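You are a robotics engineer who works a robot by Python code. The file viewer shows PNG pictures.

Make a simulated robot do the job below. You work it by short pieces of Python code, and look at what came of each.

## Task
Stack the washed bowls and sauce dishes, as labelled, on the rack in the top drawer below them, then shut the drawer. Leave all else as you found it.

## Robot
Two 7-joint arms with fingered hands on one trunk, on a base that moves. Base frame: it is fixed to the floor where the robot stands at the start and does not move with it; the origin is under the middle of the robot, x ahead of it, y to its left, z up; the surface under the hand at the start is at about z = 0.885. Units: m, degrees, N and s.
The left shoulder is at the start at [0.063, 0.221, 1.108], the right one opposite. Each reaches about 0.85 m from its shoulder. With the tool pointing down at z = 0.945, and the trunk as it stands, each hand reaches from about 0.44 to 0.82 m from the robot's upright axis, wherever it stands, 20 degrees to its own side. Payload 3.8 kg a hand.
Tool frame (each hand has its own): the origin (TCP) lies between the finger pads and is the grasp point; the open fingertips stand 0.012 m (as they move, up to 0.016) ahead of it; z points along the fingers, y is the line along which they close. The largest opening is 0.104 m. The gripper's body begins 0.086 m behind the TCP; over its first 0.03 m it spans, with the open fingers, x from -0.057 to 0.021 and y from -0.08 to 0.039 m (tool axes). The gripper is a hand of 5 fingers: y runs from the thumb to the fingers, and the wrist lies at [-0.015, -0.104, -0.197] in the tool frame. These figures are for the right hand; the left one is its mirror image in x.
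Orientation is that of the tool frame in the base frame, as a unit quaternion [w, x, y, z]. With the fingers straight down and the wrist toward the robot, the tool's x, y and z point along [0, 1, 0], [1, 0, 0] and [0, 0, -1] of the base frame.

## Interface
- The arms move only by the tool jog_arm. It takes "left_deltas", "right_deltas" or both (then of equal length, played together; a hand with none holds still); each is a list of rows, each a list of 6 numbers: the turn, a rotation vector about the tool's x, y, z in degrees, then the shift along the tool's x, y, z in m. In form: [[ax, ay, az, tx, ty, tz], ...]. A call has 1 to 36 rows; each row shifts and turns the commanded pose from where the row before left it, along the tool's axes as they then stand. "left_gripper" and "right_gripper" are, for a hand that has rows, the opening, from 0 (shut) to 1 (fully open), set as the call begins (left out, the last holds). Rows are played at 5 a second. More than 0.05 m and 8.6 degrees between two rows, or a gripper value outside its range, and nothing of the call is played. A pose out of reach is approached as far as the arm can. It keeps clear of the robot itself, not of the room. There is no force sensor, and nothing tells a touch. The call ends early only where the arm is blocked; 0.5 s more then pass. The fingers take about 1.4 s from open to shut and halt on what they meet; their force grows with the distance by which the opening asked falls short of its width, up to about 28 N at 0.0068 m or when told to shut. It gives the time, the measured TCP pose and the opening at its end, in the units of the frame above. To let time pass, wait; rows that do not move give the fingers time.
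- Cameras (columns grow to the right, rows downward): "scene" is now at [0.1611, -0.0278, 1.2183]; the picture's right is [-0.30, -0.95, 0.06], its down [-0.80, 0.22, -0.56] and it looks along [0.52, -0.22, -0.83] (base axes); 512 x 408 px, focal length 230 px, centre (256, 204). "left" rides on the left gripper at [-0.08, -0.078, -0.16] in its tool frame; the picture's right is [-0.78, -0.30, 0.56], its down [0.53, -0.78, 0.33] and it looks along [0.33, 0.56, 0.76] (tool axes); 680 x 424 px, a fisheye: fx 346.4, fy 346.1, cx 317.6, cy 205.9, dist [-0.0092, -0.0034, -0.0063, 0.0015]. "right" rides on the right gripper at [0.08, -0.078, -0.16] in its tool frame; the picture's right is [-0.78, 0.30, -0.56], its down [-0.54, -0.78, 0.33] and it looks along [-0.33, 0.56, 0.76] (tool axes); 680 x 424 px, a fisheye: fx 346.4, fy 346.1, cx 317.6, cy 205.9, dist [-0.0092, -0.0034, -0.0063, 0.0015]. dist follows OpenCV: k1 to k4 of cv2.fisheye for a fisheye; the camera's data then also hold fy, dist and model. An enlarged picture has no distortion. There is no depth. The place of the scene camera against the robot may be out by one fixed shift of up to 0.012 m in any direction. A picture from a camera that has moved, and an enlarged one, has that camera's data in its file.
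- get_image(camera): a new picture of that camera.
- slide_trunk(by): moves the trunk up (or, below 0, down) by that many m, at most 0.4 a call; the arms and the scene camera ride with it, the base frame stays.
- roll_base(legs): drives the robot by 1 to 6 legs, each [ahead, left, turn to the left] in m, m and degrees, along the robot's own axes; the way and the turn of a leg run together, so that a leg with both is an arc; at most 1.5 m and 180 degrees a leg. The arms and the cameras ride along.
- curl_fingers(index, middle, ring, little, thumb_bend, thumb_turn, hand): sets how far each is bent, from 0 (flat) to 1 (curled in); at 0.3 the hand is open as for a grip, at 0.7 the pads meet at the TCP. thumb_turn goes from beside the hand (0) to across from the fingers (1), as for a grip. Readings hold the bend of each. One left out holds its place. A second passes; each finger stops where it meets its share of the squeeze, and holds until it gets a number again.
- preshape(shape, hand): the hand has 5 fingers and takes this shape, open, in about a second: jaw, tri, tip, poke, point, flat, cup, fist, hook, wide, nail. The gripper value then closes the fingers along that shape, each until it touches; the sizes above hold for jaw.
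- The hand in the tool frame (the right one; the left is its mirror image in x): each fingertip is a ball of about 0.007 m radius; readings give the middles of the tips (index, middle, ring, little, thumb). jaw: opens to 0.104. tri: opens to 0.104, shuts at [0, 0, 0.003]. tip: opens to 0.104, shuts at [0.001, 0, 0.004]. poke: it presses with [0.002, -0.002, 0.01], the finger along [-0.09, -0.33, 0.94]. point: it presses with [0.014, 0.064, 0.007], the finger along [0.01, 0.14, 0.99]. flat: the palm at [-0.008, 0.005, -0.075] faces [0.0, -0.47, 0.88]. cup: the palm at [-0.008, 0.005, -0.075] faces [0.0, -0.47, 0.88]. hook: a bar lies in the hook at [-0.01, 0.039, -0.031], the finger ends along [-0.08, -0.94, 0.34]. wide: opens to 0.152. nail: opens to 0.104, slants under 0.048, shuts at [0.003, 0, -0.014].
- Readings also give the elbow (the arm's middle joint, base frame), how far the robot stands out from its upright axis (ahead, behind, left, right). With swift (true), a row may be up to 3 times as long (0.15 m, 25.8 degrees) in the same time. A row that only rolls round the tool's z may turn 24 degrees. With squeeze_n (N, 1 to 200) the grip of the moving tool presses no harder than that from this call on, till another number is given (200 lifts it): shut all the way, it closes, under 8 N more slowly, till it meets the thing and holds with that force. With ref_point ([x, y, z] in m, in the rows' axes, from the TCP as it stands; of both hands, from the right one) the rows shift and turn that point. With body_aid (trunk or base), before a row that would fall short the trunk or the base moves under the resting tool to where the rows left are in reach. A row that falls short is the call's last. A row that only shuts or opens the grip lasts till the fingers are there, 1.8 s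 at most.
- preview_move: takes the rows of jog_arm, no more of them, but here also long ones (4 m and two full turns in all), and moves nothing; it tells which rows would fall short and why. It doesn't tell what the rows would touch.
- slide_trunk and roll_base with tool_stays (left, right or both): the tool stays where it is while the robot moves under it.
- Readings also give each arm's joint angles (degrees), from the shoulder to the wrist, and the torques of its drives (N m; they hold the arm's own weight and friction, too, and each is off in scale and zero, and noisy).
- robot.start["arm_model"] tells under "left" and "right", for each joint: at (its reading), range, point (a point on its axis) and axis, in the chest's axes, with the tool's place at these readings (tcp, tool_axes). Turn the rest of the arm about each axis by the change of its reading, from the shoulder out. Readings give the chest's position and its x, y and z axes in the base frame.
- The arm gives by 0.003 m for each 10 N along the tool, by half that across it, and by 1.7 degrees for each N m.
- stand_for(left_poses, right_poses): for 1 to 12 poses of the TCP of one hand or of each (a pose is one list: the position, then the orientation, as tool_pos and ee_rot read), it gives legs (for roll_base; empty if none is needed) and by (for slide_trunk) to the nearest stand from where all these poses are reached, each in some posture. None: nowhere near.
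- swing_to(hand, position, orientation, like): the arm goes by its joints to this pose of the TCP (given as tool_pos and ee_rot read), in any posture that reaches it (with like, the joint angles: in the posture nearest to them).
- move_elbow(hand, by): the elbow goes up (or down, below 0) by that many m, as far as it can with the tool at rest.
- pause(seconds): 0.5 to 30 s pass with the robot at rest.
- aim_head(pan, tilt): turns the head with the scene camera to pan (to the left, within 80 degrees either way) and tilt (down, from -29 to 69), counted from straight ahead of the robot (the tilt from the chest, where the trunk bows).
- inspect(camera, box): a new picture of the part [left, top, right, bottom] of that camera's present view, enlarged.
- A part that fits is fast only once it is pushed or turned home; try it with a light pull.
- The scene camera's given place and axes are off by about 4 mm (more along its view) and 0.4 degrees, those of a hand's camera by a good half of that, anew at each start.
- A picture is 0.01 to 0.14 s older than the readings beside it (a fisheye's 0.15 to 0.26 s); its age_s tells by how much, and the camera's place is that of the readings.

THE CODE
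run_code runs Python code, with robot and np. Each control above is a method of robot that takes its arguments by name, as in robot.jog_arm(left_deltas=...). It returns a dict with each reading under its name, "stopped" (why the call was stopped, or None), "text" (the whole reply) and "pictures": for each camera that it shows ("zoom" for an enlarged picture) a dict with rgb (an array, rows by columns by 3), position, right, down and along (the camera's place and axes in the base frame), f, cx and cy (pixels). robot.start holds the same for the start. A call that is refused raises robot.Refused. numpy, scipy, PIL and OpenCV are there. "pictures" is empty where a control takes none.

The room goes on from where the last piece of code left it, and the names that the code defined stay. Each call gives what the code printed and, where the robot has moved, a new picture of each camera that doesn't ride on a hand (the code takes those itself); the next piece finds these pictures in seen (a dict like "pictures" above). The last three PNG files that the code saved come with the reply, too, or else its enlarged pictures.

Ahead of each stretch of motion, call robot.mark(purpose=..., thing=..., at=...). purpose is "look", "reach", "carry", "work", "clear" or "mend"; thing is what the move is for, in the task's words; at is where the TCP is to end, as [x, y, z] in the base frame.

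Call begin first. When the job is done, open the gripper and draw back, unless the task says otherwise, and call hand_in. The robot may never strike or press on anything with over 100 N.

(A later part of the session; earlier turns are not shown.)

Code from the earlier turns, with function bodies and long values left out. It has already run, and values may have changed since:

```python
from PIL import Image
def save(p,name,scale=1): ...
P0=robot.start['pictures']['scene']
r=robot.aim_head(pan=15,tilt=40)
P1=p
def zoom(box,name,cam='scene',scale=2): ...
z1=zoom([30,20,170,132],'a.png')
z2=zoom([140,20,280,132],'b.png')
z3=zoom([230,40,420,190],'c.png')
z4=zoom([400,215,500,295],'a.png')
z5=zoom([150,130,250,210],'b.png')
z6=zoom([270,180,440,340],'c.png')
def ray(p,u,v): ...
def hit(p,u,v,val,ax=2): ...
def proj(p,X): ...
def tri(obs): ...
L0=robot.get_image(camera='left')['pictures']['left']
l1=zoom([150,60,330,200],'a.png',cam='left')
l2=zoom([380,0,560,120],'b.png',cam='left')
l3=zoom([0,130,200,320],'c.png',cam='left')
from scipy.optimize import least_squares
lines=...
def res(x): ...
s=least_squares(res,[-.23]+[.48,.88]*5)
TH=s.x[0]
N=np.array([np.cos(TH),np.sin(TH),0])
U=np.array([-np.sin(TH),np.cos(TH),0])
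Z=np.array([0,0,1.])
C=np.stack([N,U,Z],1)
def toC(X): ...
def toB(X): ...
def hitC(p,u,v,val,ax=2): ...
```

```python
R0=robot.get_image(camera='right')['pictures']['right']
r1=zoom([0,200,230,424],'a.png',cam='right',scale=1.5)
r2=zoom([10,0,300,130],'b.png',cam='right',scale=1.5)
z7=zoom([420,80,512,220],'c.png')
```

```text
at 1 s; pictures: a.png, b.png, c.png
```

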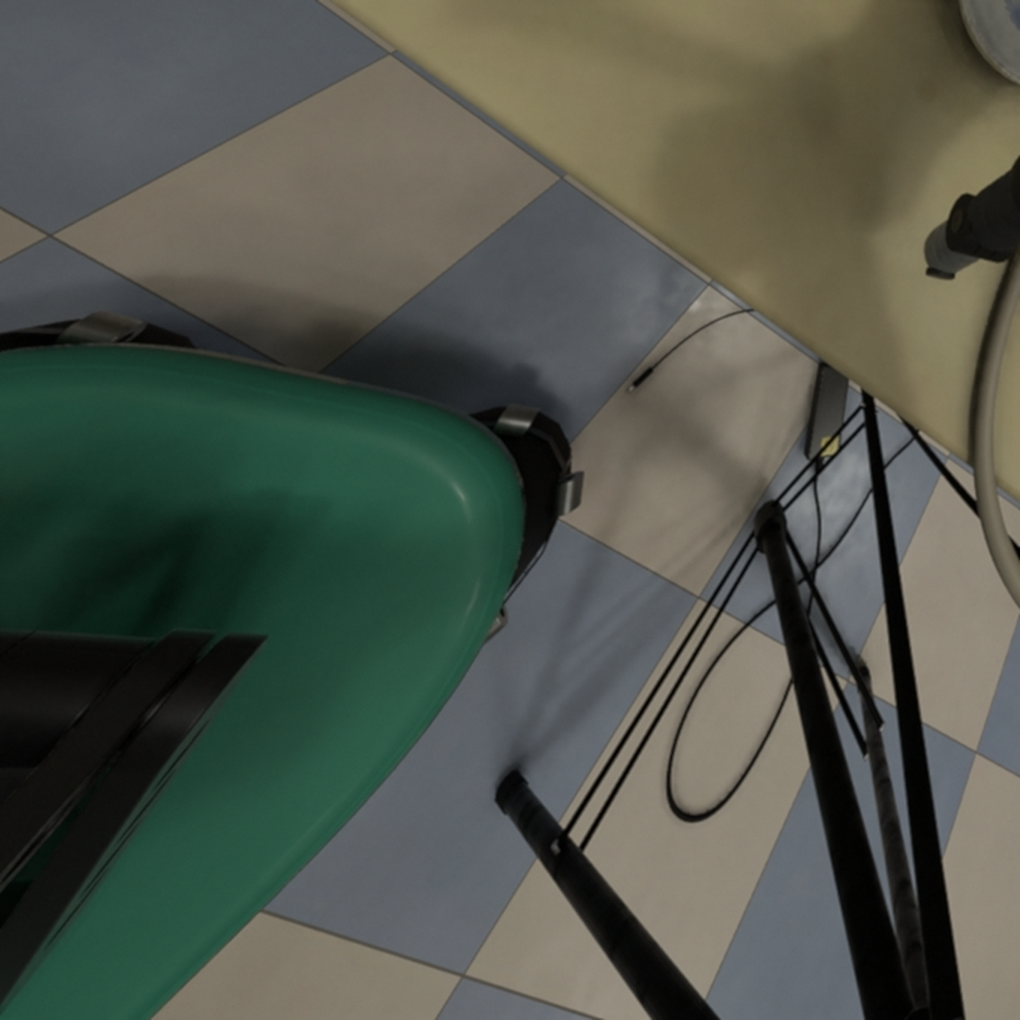

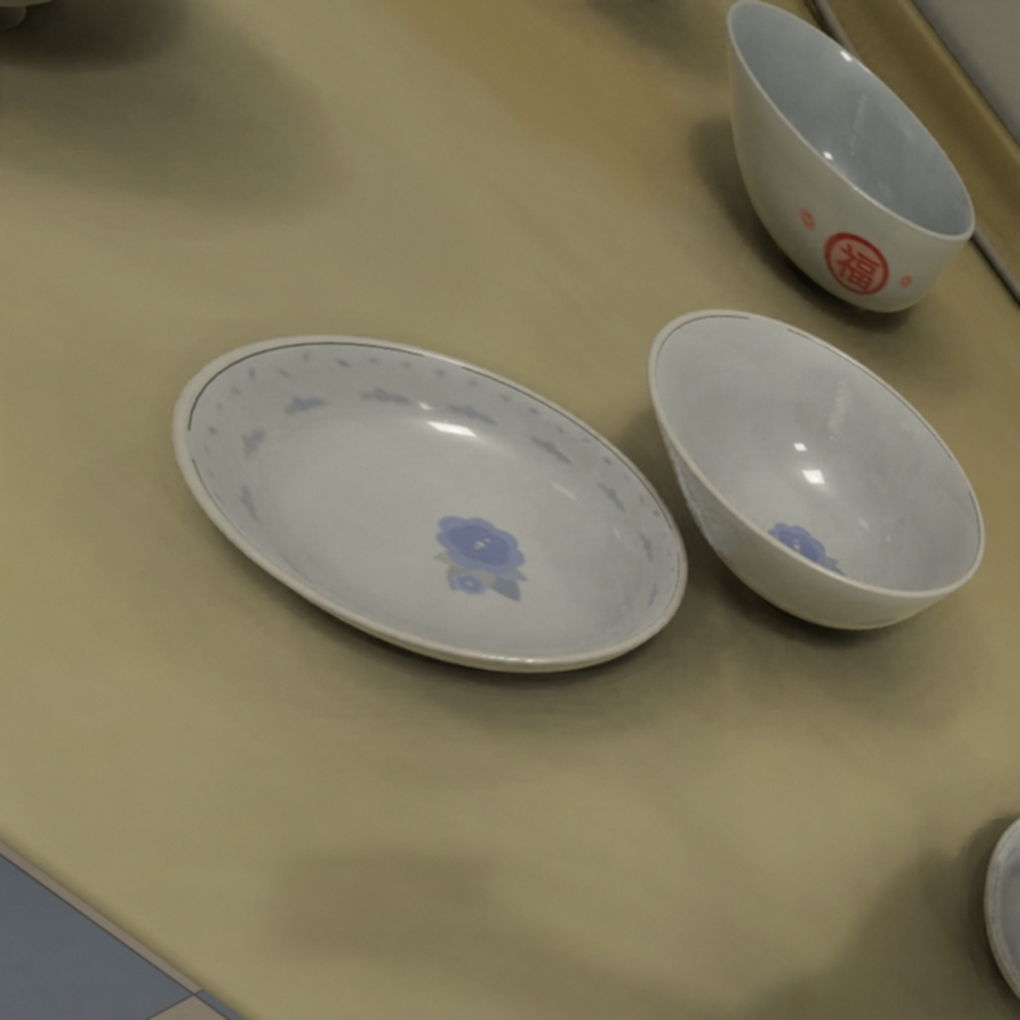

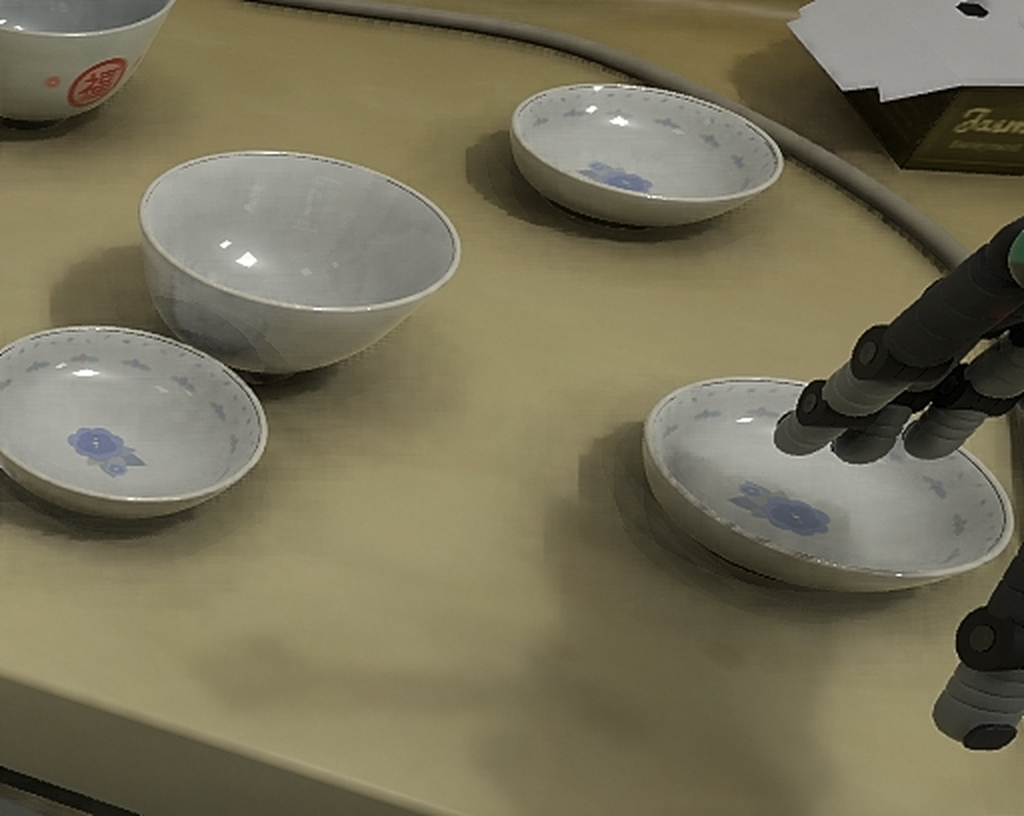

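```python
from scipy.spatial.transform import Rotation as Rot, Slerp
def q2R(q): return Rot.from_quat([q[1],q[2],q[3],q[0]]).as_matrix()
def R2q(R):
    q=Rot.from_matrix(R).as_quat(); return [float(q[3]),float(q[0]),float(q[1]),float(q[2])]
S=r
def tips(S,h): return np.array(S[h+'_tool_pos'])+np.array(S[h+'_fingertips'])@q2R(S[h+'_ee_rot']).T
print('R tips in z7',proj(z7,tips(S,'right'))*2)
print('R tips in r1',proj(r1,tips(S,'right'))*1.5)
print('L tips in l1',proj(l1,tips(S,'left'))*2)
print('L tips in z5',proj(z5,tips(S,'left'))*2)
for nm,obs in [('flower',[(z7,48,221),(r2,482/1.5,545/1.5)]),('fu',[(z7,97/2,83/2),(r2,856/1.5,264/1.5)])]:
    X=tri(obs); print(nm,X,toC(X),[proj(p,X)-(a,b) for p,a,b in obs])
for a,b in [(330,0),(1020,505)]: print(hitC(r1,a/1.5,b/1.5,0.885),hitC(r1,a/1.5,b/1.5,0.87))
print(hitC(r2,0,840/1.5,0.885))
```

```text
R tips in z7 [[ 764.9224205   448.23073063]
 [ 822.46510671  455.55741387]
 [ 897.5315815   449.41236747]
 [1003.24857079  413.21568188]
 [ 928.54477648  728.67595634]]
R tips in r1 [[1022.15083507  -14.1245656 ]
 [1047.67359603    3.96000493]
 [1079.97442918   19.00130115]
 [1126.55520354   28.06772182]
 [ 940.77983146  250.98621944]]
L tips in l1 [[1199.99502329 1129.24821888]
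 [1071.26844745 1217.19452979]
 [ 924.98693766 1287.13397974]
 [ 695.72159813 1327.27983093]
 [1580.67886453 2398.02749843]]
L tips in z5 [[ 682.35287266  785.34342217]
 [ 612.91475514  770.59028114]
 [ 541.45165874  745.08430615]
 [ 455.80080954  688.86708563]
 [ 434.56319747 1235.62875686]]
flower [ 0.5961865  -0.06066492  0.90495608] [0.59404114 0.07895378 0.90495608] [array([-0.09527957, -0.57184219]), array([0.0561858 , 1.19604641])]
fu [ 0.816322   -0.05427401  0.93174148] [0.80672162 0.13611581 0.93174148] [array([-0.2886957 ,  1.66280212]), array([ 0.96433396, -2.25966924])]
[0.48111177 0.03924284 0.885     ] [0.48070827 0.04704365 0.87      ]
[ 0.48039938 -0.25581227  0.885     ] [ 0.47994564 -0.2688193   0.87      ]
[0.48106657 0.06215561 0.885     ]
at 1 s; pictures: none, as the robot has not moved
```

```python
for a,b in [(50,236),(562,178),(392,52),(699,598),(463,976),(709,284)]: print((a,b),hitC(r1,a/1.5,b/1.5,0).round(3))
print(hitC(z6,207/2,717/2,0))
z8=zoom([120,230,400,408],'a.png')
l4=zoom([330,230,620,424],'b.png',cam='left',scale=1.5)
z9=zoom([170,165,240,260],'c.png')
```

```text
(50, 236) [0.146 0.391 0.   ]
(562, 178) [0.448 0.089 0.   ]
(392, 52) [0.451 0.392 0.   ]
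(699, 598) [ 0.147 -0.513  0.   ]
(463, 976) [-0.155 -0.513  0.   ]
(709, 284) [ 0.448 -0.211  0.   ]
[0.46333031 0.0768153  0.        ]
at 1 s; pictures: a.png, b.png, c.png
```

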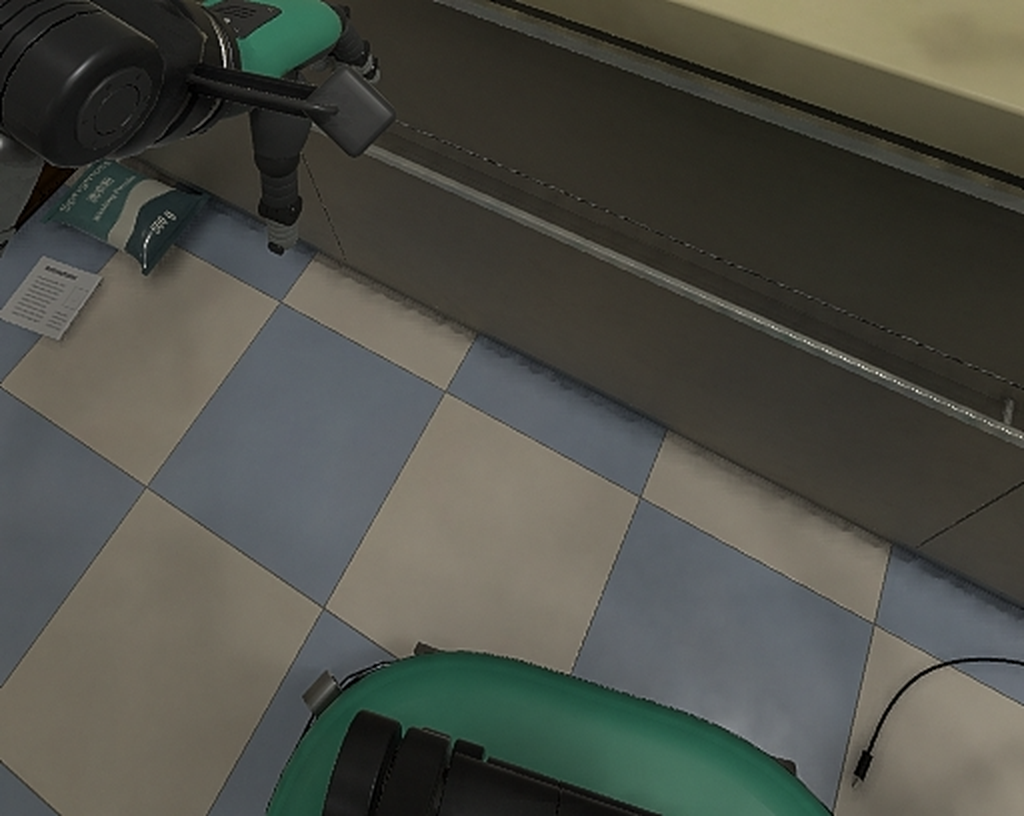

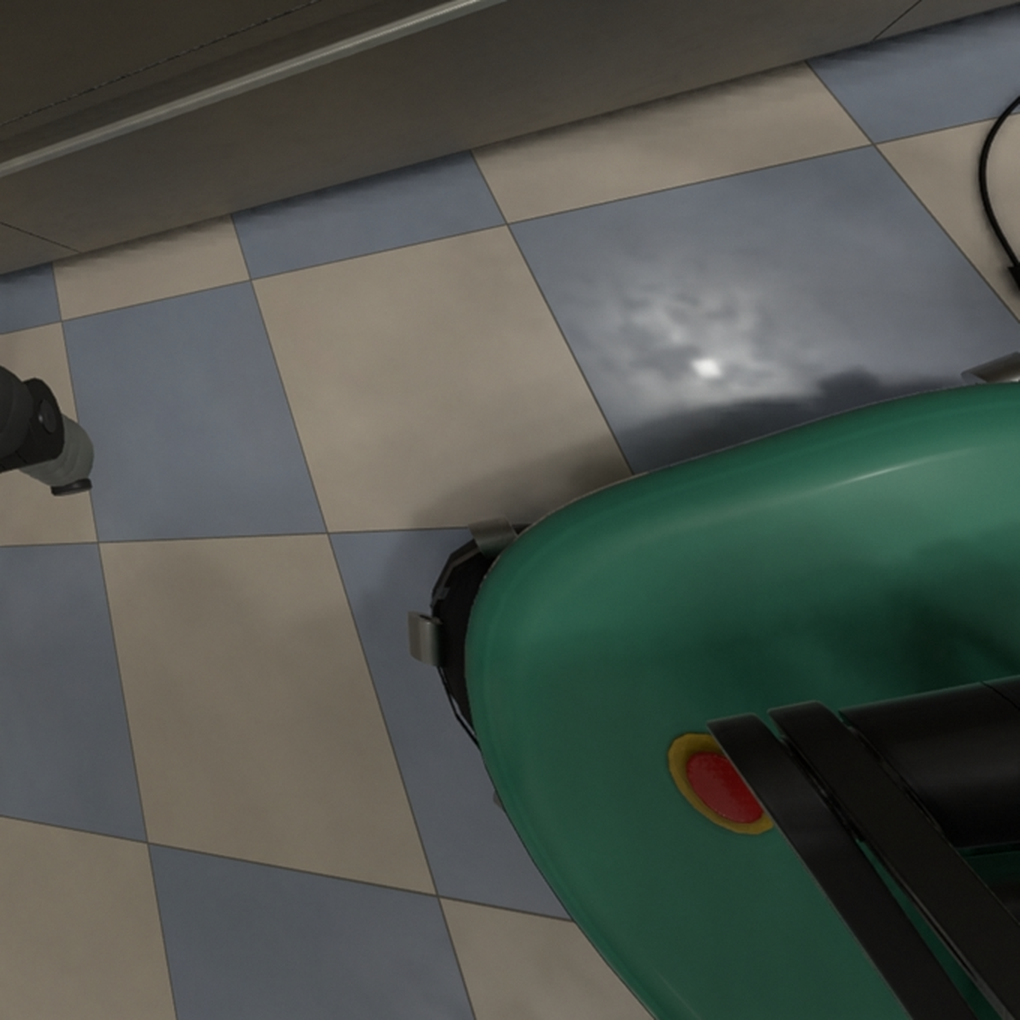

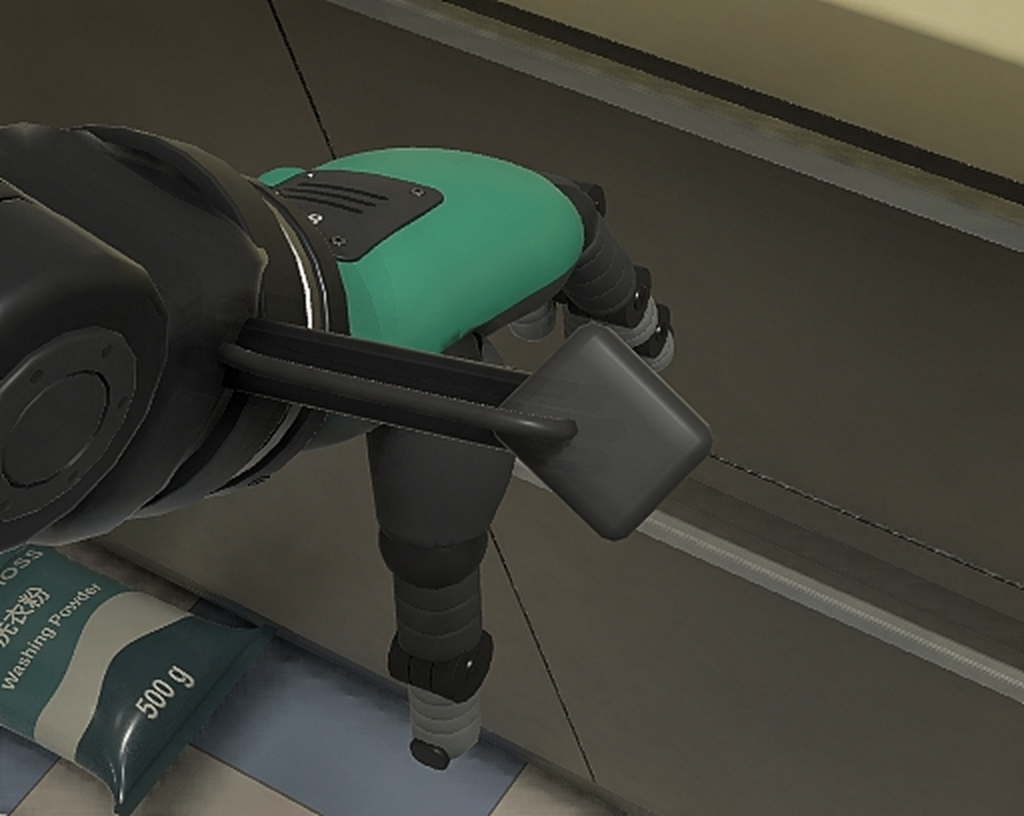

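```python
def which(p):
    return p.get('cam')
for p in (P0,P1,z1,z2,z3,z4,z5,z6,z7,z8,z9): p['cam']='scene'
for p in (L0,l1,l2,l3,l4): p['cam']='left'
for p in (R0,r1,r2): p['cam']='right'
def corr(p,cal,head=0.0):
    # cal[cam]=(t_cam(3), rot_cam(3)), cal['shift']
    Rc=np.stack([p['right'],p['down'],p['along']],1)
    t,w=cal[p['cam']]
    q=dict(p); pos=p['position']+Rc@t
    if p['cam']=='scene': pos=pos+Rot.from_euler('z',head,degrees=True).apply(cal['shift'])
    R2=Rc@Rot.from_rotvec(w).as_matrix()
    q.update(position=pos,right=R2[:,0],down=R2[:,1],along=R2[:,2]); return q
grid=[(z8,2,[(640,497,0,0),(875,624,0,-1),(445,391,0,1),(281,302,0,2),(324,608,-1,1),(146,487,-1,2)]),
(l4,1.5,[(508,224,0,0),(875,145,0,-1),(250,280,0,1),(62,321,0,2),(328,533,-1,1),(98,542,-1,2),(148,843,-2,2),(438,896,-2,1)]),
(r1,1.5,[(50,236,-1,1),(562,178,0,0),(392,52,0,1),(699,598,-1,-2),(463,976,-2,-2),(709,284,0,-1)])]
tR=tips(S,'right');tL=tips(S,'left')
known=[(z7,797/2,432/2,tR[0]),(z7,858/2,440/2,tR[1]),(z7,927/2,437/2,tR[2]),(z7,962/2,712/2,tR[4]),(z9,446/2,730/2,tL[4]),(z9,652/2,350/2,tL[0]),(r1,942/1.5,251/1.5,tR[4]),(l1,1205/2,1150/2,tL[0])]
pts=[[(z7,48,221),(r2,482/1.5,545/1.5)],[(z7,97/2,83/2),(r2,856/1.5,264/1.5)],[(z8,460,272.5),(l4,875/1.5,39/1.5)],[(z8,345/2,263/2),(l4,78/1.5,251/1.5)]]
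lines2={k:v for k,v in lines.items() if k!='gap'}
lines2['front']=[(r1,330/.75,0),(r1,1020/.75,505/.75),(r2,0,840/.75)]
def unpack(x):
    return {'shift':x[0:3],'scene':(x[3:6],x[6:9]),'left':(x[9:12],x[12:15]),'right':(x[15:18],x[18:21])}
def pd(p,a,b,X):
    o,d=ray(p,a,b); v=X-o; return np.cross(d,v)[:3]
def res(x):
    cal=unpack(x); out=list(x[0:3]/.007)+list(x[3:6]/.003)+list(x[6:9]/.005)+list(x[9:12]/.0015)+list(x[12:15]/.003)+list(x[15:18]/.0015)+list(x[18:21]/.003)
    th=x[21]; n=np.array([np.cos(th),np.sin(th),0]); u=np.array([-np.sin(th),np.cos(th),0])
    for p,sc,L in grid:
        pc=corr(p,cal)
        for a,b,i,j in L: out+=list(pd(pc,a/sc,b/sc,n*(x[22]+x[24]*i)+u*(x[23]+x[24]*j))/.0012)
    out.append((x[24]-.3)/.002)
    for p,a,b,X in known: out+=list(pd(corr(p,cal),a,b,X)/.0015)
    for obs in pts:
        oc=[(corr(p,cal),a,b) for p,a,b in obs]; X=tri(oc)
        for p,a,b in oc: out+=list(pd(p,a,b,X)/.0005)
    for i,(k,obs) in enumerate(lines2.items()):
        if k=='front': q=n*(x[25]-.001)+Z*(x[26]-.002)
        else: q=n*x[25+2*i]+Z*x[26+2*i]
        for p,a,b in obs:
            o,d=ray(corr(p,cal),a/2,b/2); c=np.cross(d,u); c/=np.linalg.norm(c); out.append((q-o)@c/.0008)
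    return np.array(out)
x0=np.r_[np.zeros(21),TH,.448,.089,.3,.48,.885,.48,.83,.5,.79,.5,.77]
s=least_squares(res,x0,x_scale=.001)
CAL=unpack(s.x); np.set_printoptions(precision=4,suppress=True,linewidth=160)
print(CAL); print(np.degrees(s.x[21]),s.x[22:25],s.x[25:].reshape(-1,2)); print(s.fun.round(1))
TH=s.x[21]
N=np.array([np.cos(TH),np.sin(TH),0]);U=np.array([-np.sin(TH),np.cos(TH),0]);C=np.stack([N,U,Z],1)
for obs in pts: print(toC(tri([(corr(p,CAL),a,b) for p,a,b in obs])))
```

```text
{'shift': array([-0.0031,  0.0057,  0.0003]), 'scene': (array([-0.0012,  0.0002, -0.0002]), array([-0.0033, -0.0048,  0.0037])), 'left': (array([-0.0007, -0.0021, -0.002 ]), array([-0.0013, -0.0006,  0.0005])), 'right': (array([-0.0013,  0.0011,  0.0017]), array([-0.0001,  0.0031,  0.0003]))}
-13.541138615223328 [0.4509 0.0882 0.3005] [[0.4822 0.8824]
 [0.4787 0.8404]
 [0.4966 0.8098]
 [0.4898 0.7977]]
[-0.4  0.8  0.  -0.4  0.1 -0.1 -0.7 -1.   0.7 -0.5 -1.4 -1.4 -0.4 -0.2  0.2 -0.8  0.8  1.2 -0.   1.   0.1 -0.9 -0.9 -0.2 -0.2 -0.9  0.2 -1.  -0.4 -0.4  0.2
 -0.4 -0.1 -0.3 -0.4 -0.1 -0.9 -0.4 -0.3  0.8  0.7 -0.   0.7  0.3 -0.1 -1.   0.9 -0.1  0.3  0.2  0.2  0.5  0.4  0.   0.3  0.5  0.3  1.1  0.2 -0.2  0.8  0.8
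 -0.1  0.  -1.  -0.5  0.1 -0.7 -0.1 -0.5  1.4  0.6  0.3 -0.1 -0.1  0.2 -0.1 -0.1 -0.4  0.1  0.   0.3  0.1  0.4 -0.2  0.4  0.2  0.3 -0.5 -0.5 -0.2 -0.3  0.2
 -0.4 -0.3 -0.5 -0.3  0.2  0.   0.1 -0.  -0.1  0.1 -0.2  0.1 -0.2  0.  -0.1  0.  -0.1  0.1  0.  -0.  -0.2  0.  -0.1  0.2  0.   1.   1.7 -0.3 -1.1 -1.5  0.7
  0.6  0.1  0.3 -0.7 -0.1 -0.3  0.4 -0.4  1.  -0.5  0.6 -0.1 -0.5 -0.3  0.7  0.5 -0.2 -1.1  0.5  0.1 -0.2 -0.5  0.7  0.2 -1.   0.1  0.7  0.4 -0.3 -0.8  0.6
 -0.  -0.1 -0.5  0.3 -0.1  0.1 -0.3 -0.2  0.2 -0.1]
[0.6001 0.088  0.8926]
[0.8233 0.1483 0.9194]
[ 0.526  -0.2168  0.1004]
[ 0.5729  0.6684 -0.0679]
at 1 s; pictures: none, as the robot has not moved
```

```python
import time
for nm,p,a,b in [('gapR',z6,865,620),('gapR2',z4,890,505),('gapL',z5,230,250),('gapL2',z5,350,540),('botR',z6,595,785),('gap',z6,0,254)]:
    print(nm,hitC(corr(p,CAL),a/2,b/2,0.522,0))
for nm,p,a,b in [('hR',z4,703,541),('hL',z5,255,327)]: print(nm,hitC(corr(p,CAL),a/2,b/2,0.49,0))
robot.mark(purpose='look',thing='floor round the base, before backing up for the drawer')
robot.aim_head(pan=80,tilt=45); PA=robot.get_image(camera='scene')['pictures']['scene']; save(PA,'a.png',2)
S=robot.aim_head(pan=-80,tilt=45); PB=robot.get_image(camera='scene')['pictures']['scene']; save(PB,'b.png',2)
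PA['cam']=PB['cam']='scene'
```

```text
gapR [ 0.522  -0.211   0.5516]
gapR2 [ 0.522  -0.2123  0.7864]
gapL [0.522  0.5887 0.7882]
gapL2 [0.522  0.5894 0.663 ]
botR [ 0.522  -0.2128  0.1134]
gap [0.522  0.3144 0.5494]
hR [ 0.49   -0.1758  0.7974]
hL [0.49   0.5468 0.7975]
at 6 s; pictures: scene, a.png, b.png
```

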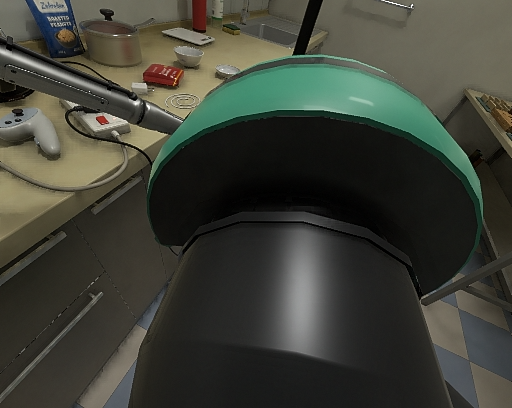

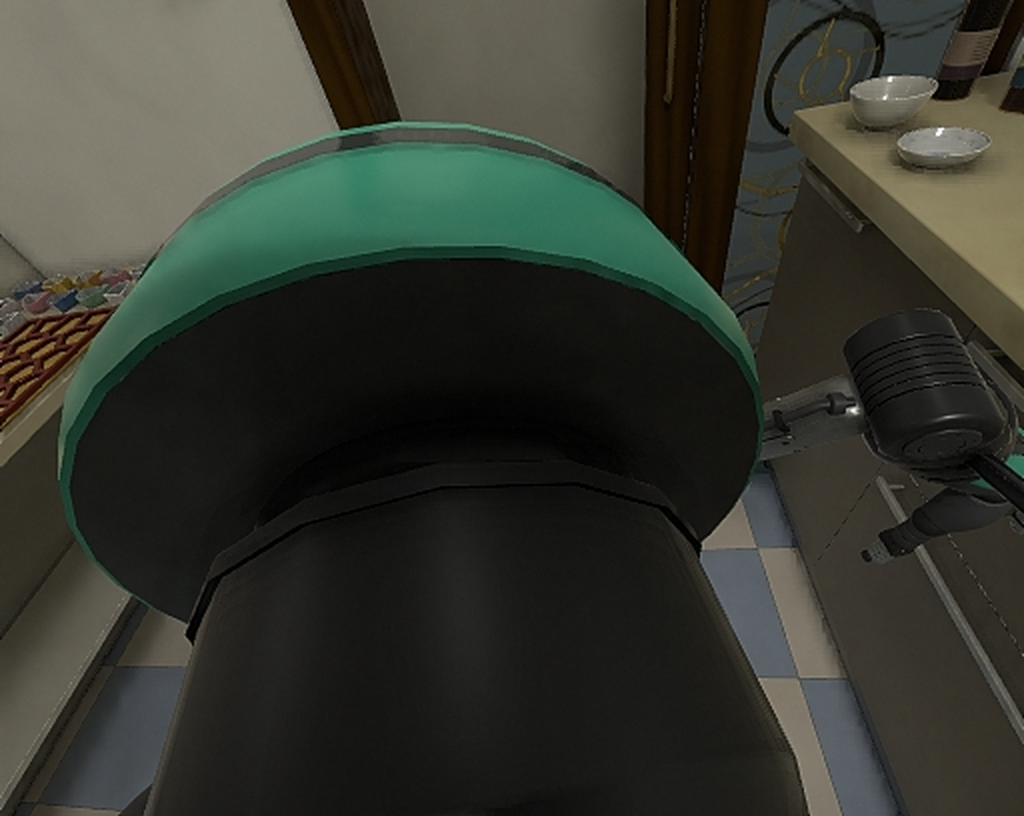

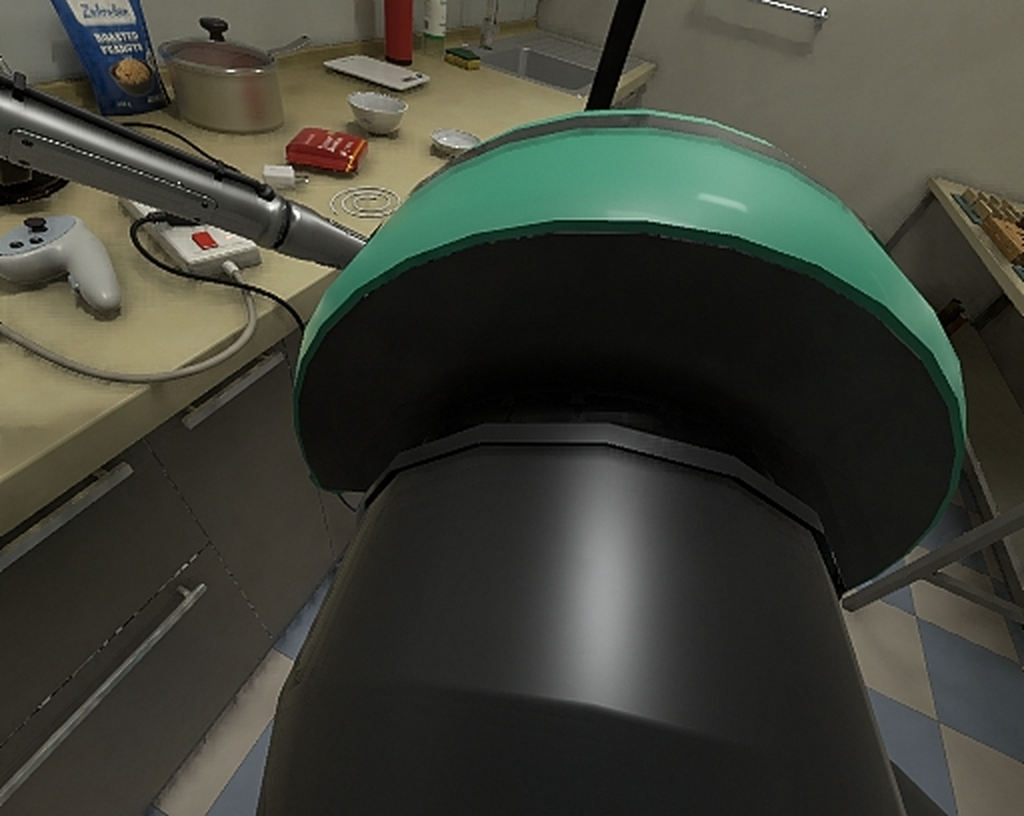

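```python
za=zoom([160,35,250,95],'a.png')
zb=zoom([380,60,512,330],'b.png')
pa=corr(PA,CAL);pb=corr(PB,CAL)
for uv in [(140,598),(105,665),(20,805)]: print('L',hitC(pa,uv[0]/2,uv[1]/2,0))
for uv in [(0,465),(70,400)]: print('Ltop',[hitC(pa,uv[0]/2,uv[1]/2,z) for z in (.75,.85)])
for uv in [(848,600),(925,575),(1020,610)]: print('R',hitC(pb,uv[0]/2,uv[1]/2,0))
for uv in [(930,180),(1020,285)]: print('Rtop',[hitC(pb,uv[0]/2,uv[1]/2,z) for z in (.75,.85)])
print(hitC(pb,378/2,125/2,.885),hitC(pb,455/2,150/2,.885))
print('tripod foot',hitC(corr(r1,CAL),510/1.5,785/1.5,0))
for uv in [(520,480),(440,400),(120,345)]: print('base',[toB(hitC(corr(r1,CAL),uv[0]/1.5,uv[1]/1.5,z)) for z in (.2,.3)])
```

```text
L [-1.4075  0.5847  0.    ]
L [-1.3913  0.3935  0.    ]
L [-1.4002  0.0855  0.    ]
Ltop [array([-0.9803,  0.5362,  0.75  ]), array([-0.7641,  0.4485,  0.85  ])]
Ltop [array([-0.9631,  0.693 ,  0.75  ]), array([-0.7504,  0.5729,  0.85  ])]
R [-0.8418 -1.0568  0.    ]
R [-1.1166 -1.2917  0.    ]
R [-1.4208 -1.3217  0.    ]
Rtop [array([-0.8696, -2.8998,  0.75  ]), array([-0.667 , -2.3111,  0.85  ])]
Rtop [array([-0.9098, -1.8399,  0.75  ]), array([-0.6989, -1.4709,  0.85  ])]
[ 0.7515 -0.9692  0.885 ] [ 0.5758 -0.983   0.885 ]
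tripod foot [-0.0396 -0.4325  0.    ]
base [array([ 0.1763, -0.2176,  0.2   ]), array([ 0.2076, -0.2137,  0.3   ])]
base [array([ 0.2256, -0.1001,  0.2   ]), array([ 0.2514, -0.1093,  0.3   ])]
base [array([0.2162, 0.1436, 0.2   ]), array([0.2431, 0.1072, 0.3   ])]
at 6 s; pictures: a.png, b.png
```

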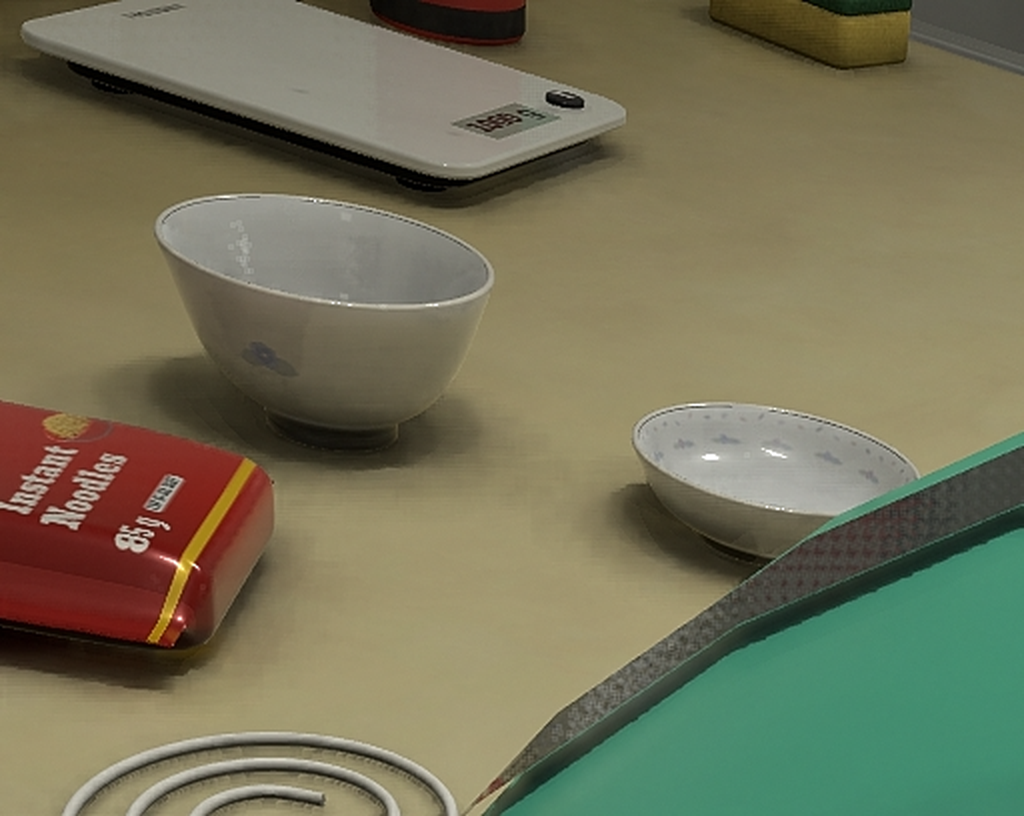

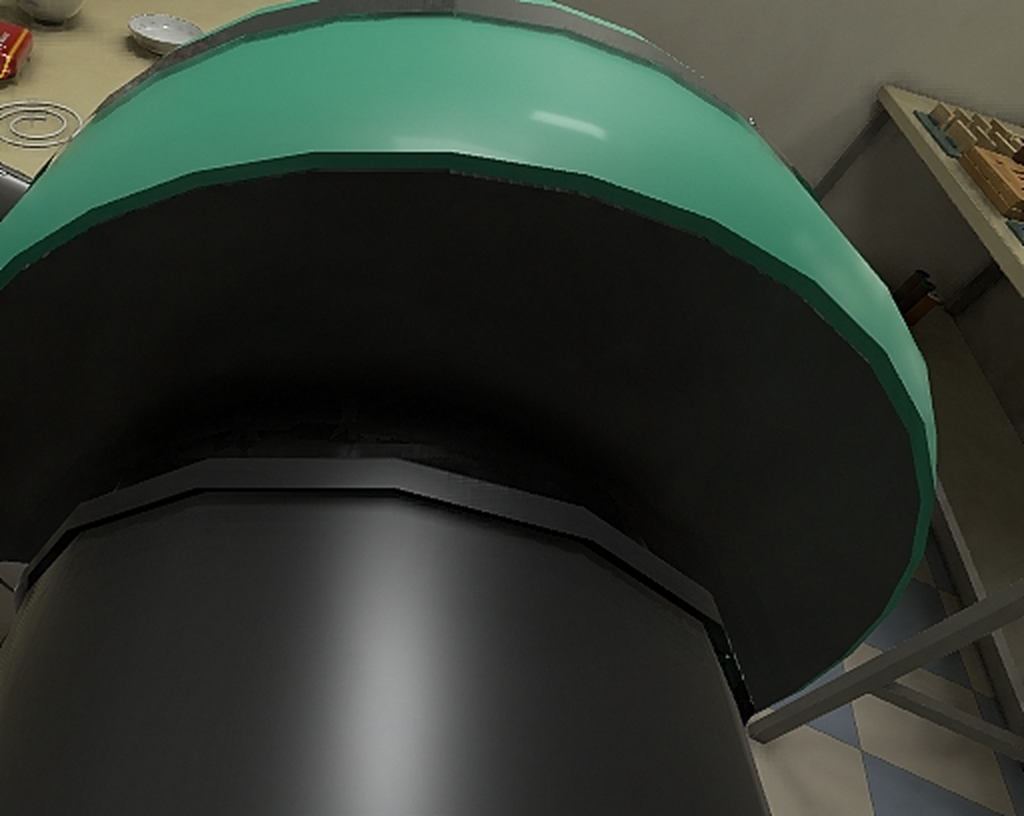

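```python
import cv2
from scipy.ndimage import map_coordinates, gaussian_filter
def circ(c,r,n=90):
    a=np.linspace(0,2*np.pi,n,endpoint=False)
    return toB(np.stack([c[0]+r*np.cos(a),c[1]+r*np.sin(a),np.full(n,c[2])],1))
def rim_res(p,uv,x):
    # signed distance in px of image points from projected circle
    P=proj(p,circ(x[:3],x[3],180)); T=np.roll(P,-1,0)-np.roll(P,1,0); T/=np.linalg.norm(T,axis=1)[:,None]
    i=((uv[:,None]-P[None])**2).sum(-1).argmin(1); d=uv-P[i]
    return d[:,0]*T[i,1]-d[:,1]*T[i,0]
def fit_rim(obs,x0,fix={}):
    free=[i for i in range(4) if i not in fix]; x0=np.array(x0,float)
    for i,v in fix.items(): x0[i]=v
    def full(y): x=x0.copy(); x[free]=y; return x
    s=least_squares(lambda y:np.concatenate([rim_res(p,np.asarray(uv,float),full(y)) for p,uv in obs]),x0[free],loss='soft_l1',f_scale=.5,x_scale=.001)
    return full(s.x),float(np.median(abs(s.fun)))
def ridge_pts(p,x,w=3):
    g=gaussian_filter(np.asarray(p['rgb'],float).mean(2),0.6)
    P=proj(p,circ(x[:3],x[3])); T=np.roll(P,-1,0)-np.roll(P,1,0); T/=np.linalg.norm(T,axis=1)[:,None]; Nn=np.stack([T[:,1],-T[:,0]],1)
    dist=np.linalg.norm(toB(x[:3])-p['position']); dl=max(1.5,p['f']*.002/dist)
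    ts=np.arange(-w,w+.01,.25); out=[]
    for q,nv in zip(P,Nn):
        if not(w+dl<q[0]<g.shape[1]-w-dl-1 and w+dl<q[1]<g.shape[0]-w-dl-1): continue
        f=lambda t:map_coordinates(g,[(q[1]+t*nv[1])-.5,(q[0]+t*nv[0])-.5],order=1)
        sc=f(ts)-np.maximum(f(ts+dl),f(ts-dl))*.7-.3*np.minimum(f(ts+dl),f(ts-dl)); k=sc.argmax()
        if sc[k]>3 and 0<k<len(ts)-1: out.append(q+ts[k]*nv)
    return np.array(out)
def init_rim(p,uv,z):
    H=np.array([hitC(p,a,b,z) for a,b in uv]); c=H.mean(0); r=np.linalg.norm(H-c,axis=1).mean()
    return fit_rim([(p,uv)],[*c,r],{2:z})[0]
def refine(ps,x,fix={},ws=(4,3,2)):
    for w in ws:
        obs=[(p,ridge_pts(p,x,w)) for p in ps]; obs=[o for o in obs if len(o[1])>5]
        x,e=fit_rim(obs,x,fix)
    return x,e,[len(o[1]) for o in obs]
def draw(p,xs,name,scale=2,pts=()):
    im=cv2.resize(np.asarray(p['rgb']).astype('uint8'),None,fx=scale,fy=scale,interpolation=cv2.INTER_CUBIC)
    for x in xs:
        for q in proj(p,circ(x[:3],x[3],48))*scale: cv2.circle(im,(int(q[0]),int(q[1])),1,(255,0,0),-1)
    for X in pts:
        q=proj(p,X)*scale; cv2.circle(im,(int(q[0]),int(q[1])),3,(0,255,0),-1)
    Image.fromarray(im).save(name)
c1,c2,c3,c7,cr2,cl3=[corr(p,CAL) for p in (z1,z2,z3,z7,r2,l3)]
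def h(L,s=2): return np.array(L)/s
man={
'W':[(c7,h([(141,210),(250,153),(459,252),(320,309),(200,280)])),(cr2,h([(652,370),(720,314),(980,530),(900,592),(760,535),(880,383)],1.5))],
'dA':[(c3,h([(549,585),(660,522),(818,620),(700,681),(600,655)])),(cr2,h([(180,430),(320,340),(683,570),(530,661),(300,590)],1.5))],
'fu':[(c3,h([(511,202),(615,161),(735,208),(620,251)])),(cr2,h([(731,20),(755,4),(972,220),(950,237),(820,160),(880,85)],1.5))],
'L1':[(c1,h([(169,448),(370,369),(435,388),(240,471),(350,444)])),(cl3,h([(153,780),(290,531),(238,680),(212,630)]))],
'dL':[(c1,h([(447,570),(630,486),(690,510),(510,596),(620,565)])),(cl3,h([(380,665),(510,421),(470,555),(432,510)]))],
'F':[(c2,h([(187,655),(380,548),(496,597),(290,703),(430,668)])),(cl3,h([(621,215),(650,110),(720,120),(793,0)]))],
}
for k,obs in man.items():
    x=init_rim(*obs[0],.93); x,e=fit_rim(obs,x); print(k,x,e, refine([o[0] for o in obs],x))
```

```text
W [0.6923 0.0499 0.9399 0.0543] 0.31516472581720456 (array([0.692 , 0.0493, 0.941 , 0.0544]), 0.2530960538980277, [90, 90])
dA [0.5976 0.0854 0.9109 0.0499] 0.28592846482099726 (array([0.5979, 0.0854, 0.9112, 0.0499]), 0.48845270801520824, [89, 87])
fu [0.8563 0.1843 0.9455 0.0542] 0.45010720309370866 (array([0.8561, 0.184 , 0.9458, 0.0545]), 0.24022101088344538, [90, 81])
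L1 [0.5585 0.9842 0.9443 0.0542] 0.4670172979026077 (array([0.5598, 0.988 , 0.9432, 0.0542]), 0.2332366225601426, [87, 78])
dL [0.5598 0.8302 0.9169 0.0495] 0.8287995607407563 (array([0.5632, 0.8373, 0.9148, 0.0493]), 0.2858151292423947, [81, 78])
F [0.5626 0.51   0.943  0.0555] 0.7573557653501465 (array([0.5611, 0.5068, 0.9438, 0.0541]), 0.2941317414687246, [90, 36])
at 6 s; pictures: none, as the robot has not moved
```

```python
man2={
'W2':(c2,[(0,365),(140,299),(216,325),(40,394),(150,372)],.943),
'Bf':(c2,[(128,465),(305,384),(394,420),(215,497),(330,475)],.943),
'G':(c2,[(233,250),(375,197),(449,220),(305,273),(400,255)],.943),
'Red':(c2,[(85,162),(210,113),(282,130),(140,176),(230,161)],.946),
'Wb':(c2,[(625,267),(765,216),(852,249),(715,298),(810,283)],.943),
'Wm':(c2,[(577,495),(740,425),(860,480),(695,553),(810,532)],.943),
'Bf2':(c3,[(211,158),(315,119),(403,153),(300,194)],.943),
'Grey':(c3,[(121,420),(255,353),(375,415),(250,485)],.943),
'dB':(c7,[(513,125),(610,86),(781,162),(680,198),(570,172)],.911),
'dC':(c7,[(645,435),(750,379),(1012,520),(900,577),(760,540)],.911)}
OBJ={}
for k,obs in man.items():
    x=init_rim(*obs[0],.93); x,e=fit_rim(obs,x); OBJ[k]=refine([o[0] for o in obs],x)[0]
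for k,(p,uv,z) in man2.items():
    x=init_rim(p,h(uv),z); x,e,n=refine([p],x,{2:z},ws=(2,2)); OBJ[k]=x; print(k,x,e,n)
A=robot.start['arm_model']
def fk(hand,q):
    m=A[hand]; R=np.eye(3); t=np.zeros(3); pts=[];axs=[]
    for i in range(7):
        p=np.array(m['point'][i]); a=np.array(m['axis'][i]); a=a/np.linalg.norm(a)
        pts.append(R@p+t); axs.append(R@a)
        Ri=Rot.from_rotvec(a*np.radians(q[i]-m['at'][i])).as_matrix()
        t=t+R@(p-Ri@p); R=R@Ri
    return R@np.array(m['tcp'])+t, R@np.array(m['tool_axes']).T, np.array(pts),np.array(axs)
def ik(hand,p,R,q0,reg=1e-3):
    rg=np.array(A[hand]['range']); q0=np.clip(q0,rg[:,0]+1.01,rg[:,1]-1.01)
    def f(q):
        P,Rr,_,_=fk(hand,q); return np.r_[(P-p)*100,Rot.from_matrix(R.T@Rr).as_rotvec()*20,(q-q0)*reg]
    s=least_squares(f,q0,bounds=(rg[:,0]+1,rg[:,1]-1)); return s.x,np.linalg.norm(s.fun[:6])
for hand in('left','right'):
    P,R,pp,aa=fk(hand,A[hand]['at']); print(hand,np.linalg.norm(pp[3]-pp[1]),np.linalg.norm(pp[5]-pp[3]),R.T@(pp[5]-P),R.T@(pp[6]-P),R.T@aa[6])
draw(corr(P1,CAL),OBJ.values(),'a.png',3)
```

```text
W2 [0.7227 0.7813 0.943  0.0528] 0.22927794993870368 [62]
Bf [0.6698 0.6385 0.943  0.0541] 0.1257114431515306 [90]
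G [0.8764 0.765  0.943  0.0539] 0.21271321717248384 [85]
Red [0.9565 0.9443 0.946  0.0542] 0.2527022563570288 [80]
Wb [0.9142 0.5537 0.943  0.0537] 0.23619223950545787 [85]
Wm [0.7023 0.4377 0.943  0.0541] 0.2429070702094625 [90]
Bf2 [0.8657 0.3623 0.943  0.0537] 0.24755078308319745 [84]
Grey [0.6035 0.2758 0.943  0.0542] 0.24333506400880517 [90]
dB [ 0.8753 -0.0749  0.911   0.0498] 0.22008005744979786 [89]
dC [ 0.6588 -0.1311  0.911   0.05  ] 0.22960768122701952 [76]
left 0.293525194830018 0.32931840215815456 [ 0.015  -0.1045 -0.1972] [ 0.015  -0.0714 -0.1533] [-0.0001 -0.6018 -0.7986]
right 0.29352221381013055 0.3293703993986102 [-0.015  -0.1044 -0.1973] [-0.015  -0.0714 -0.1533] [0.     0.6018 0.7987]
at 6 s; pictures: a.png
```

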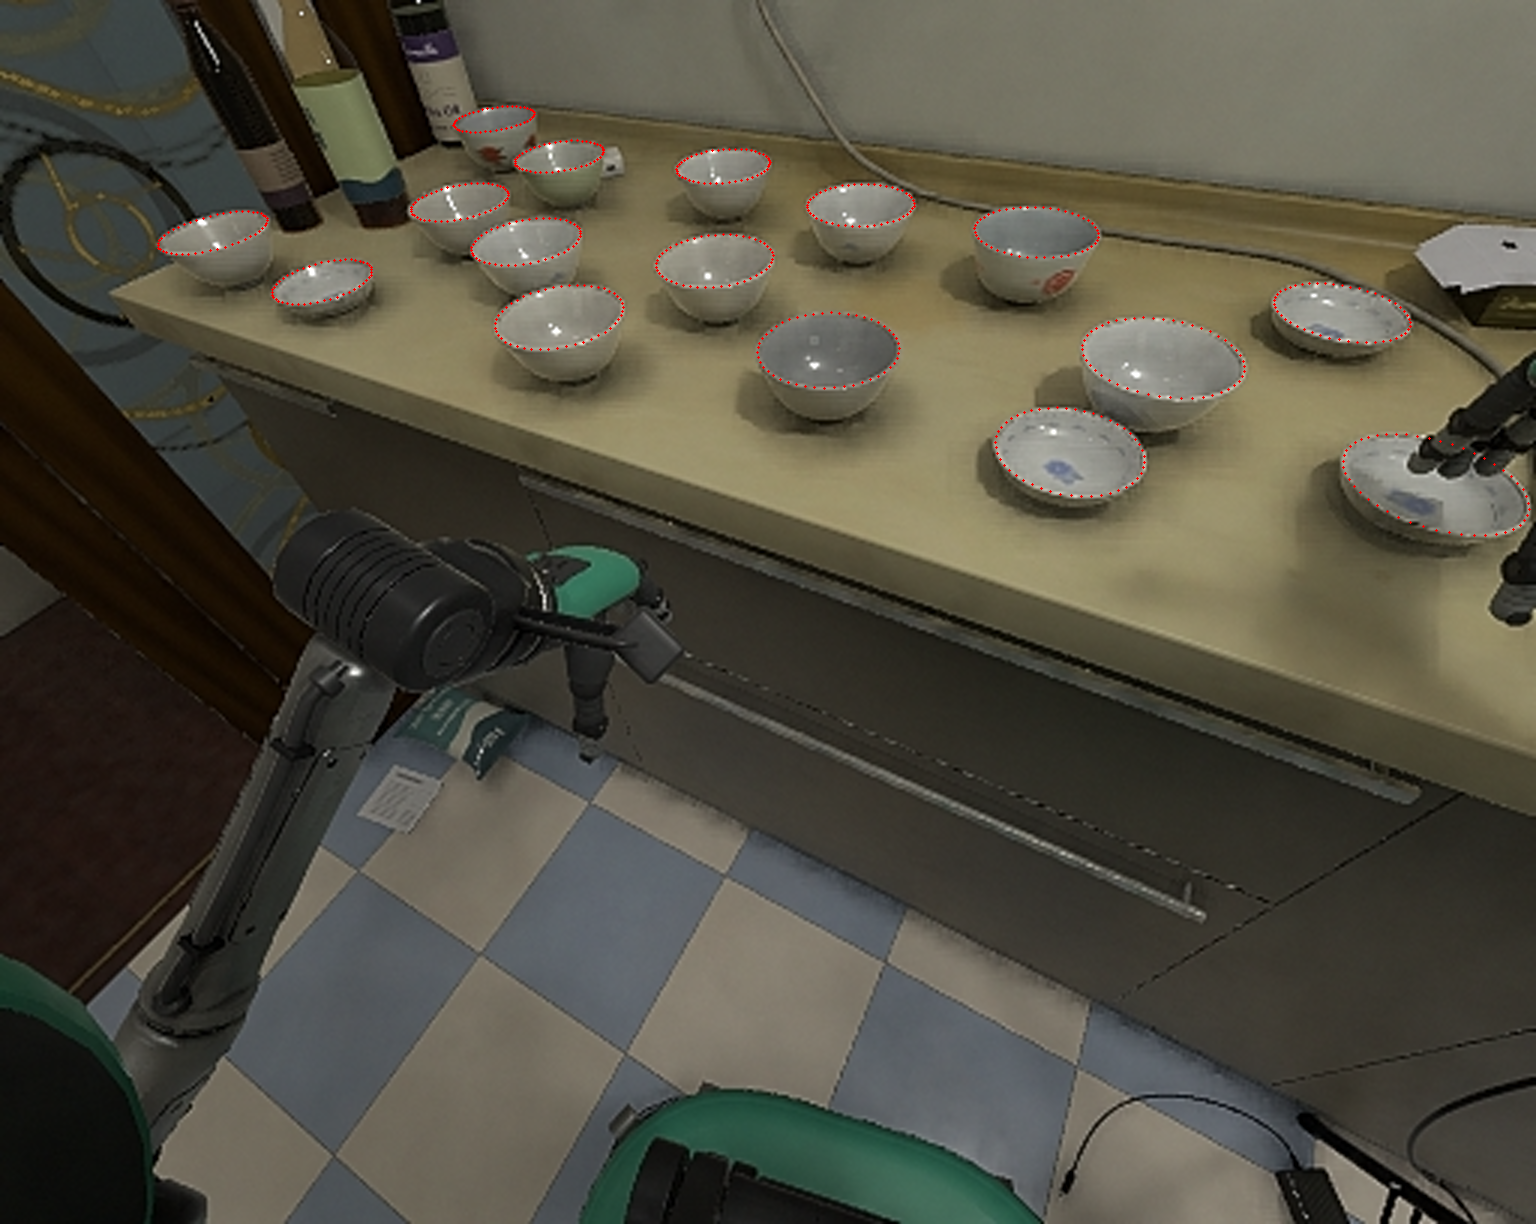

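```python
Rdown=np.array([[0,1,0],[1,0,0],[0,0,-1.]]).T
def Ry(a): return Rot.from_euler('y',a,degrees=True).as_matrix()
def Rz(a): return Rot.from_euler('z',a,degrees=True).as_matrix()
def Rx(a): return Rot.from_euler('x',a,degrees=True).as_matrix()
for x in (.8,.85,.9,.95,1.0):
    print(x,robot.stand_for(left_poses=[[x,.22,.935]+R2q(Ry(-25)@Rdown)])['text'])
for z in (.7,.6,.5):
    print(z,robot.stand_for(left_poses=[[.8,.22,z]+R2q(Rdown)])['text'])
def chest(S): return np.array(S['chest position']),np.array(S['chest axes']).T
cp,cR=chest(S)
# palm-up: z ahead, y down
Rup=np.array([[0,-1,0],[0,0,-1],[1,0,0.]]).T
print(np.linalg.det(Rup))
for hand,y in(('left',.15),('right',-.15)):
  for x in (.7,.55,.45,.38):
    for sg in (1,-1):
        q0=np.array(S[hand+'_joint angles']); q0=np.array([20,20,0,100,0,-30,sg*150.])
        q,e=ik(hand,cR.T@(np.array([x,y,.843])-cp),cR.T@Rup,q0); print(hand,x,q.round(),round(e,2))
```

```text
0.8 legs: [[0.075, 0.0, 0.0]]
by: 0.0
0.85 legs: [[0.075, 0.0, 0.0]]
by: -0.1
0.9 legs: [[0.15, 0.0, 0.0]]
by: -0.1
0.95 legs: [[0.225, 0.075, 0.0]]
by: 0.0
1.0 legs: [[0.225, 0.075, 0.0]]
by: -0.1
0.7 legs: [[0.15, 0.0, 0.0]]
by: -0.1
0.6 legs: [[0.15, 0.0, 0.0]]
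by: -0.1
0.5 legs: [[0.225, 0.075, 0.0]]
by: -0.1
1.0
left 0.7 [ 31. -22.   6.  92. -17. -57. 171.] 0.42
left 0.7 [  34.    6.  -19.   91.   -5.  -62. -158.] 0.0
left 0.55 [  0. -22.  -7. 125. -17. -62. 171.] 0.27
left 0.55 [   9.   12.  -22.  125.  -11.  -70. -154.] 0.0
left 0.45 [-24. -22. -16. 141. -21. -55. 171.] 0.0
left 0.45 [ -11.   16.  -24.  141.  -20.  -69. -151.] 0.0
left 0.38 [-45. -22. -21. 143. -23. -33. 171.] 3.16
left 0.38 [ 45.  53. -91. 143. -23. -94. -89.] 3.01
right 0.7 [ 31. -22.   6.  92. -17. -57. 171.] 0.45
right 0.7 [  34.    6.  -19.   91.   -5.  -62. -158.] 0.0
right 0.55 [  0. -22.  -7. 125. -17. -62. 171.] 0.31
right 0.55 [   9.   12.  -22.  125.  -11.  -70. -154.] 0.0
right 0.45 [-24. -22. -16. 141. -21. -55. 171.] 0.0
right 0.45 [ -11.   16.  -24.  141.  -21.  -69. -151.] 0.0
right 0.38 [-45. -22. -21. 143. -23. -33. 171.] 3.14
right 0.38 [ 47.  53. -93. 143. -22. -95. -88.] 2.98
at 6 s; pictures: scene
```

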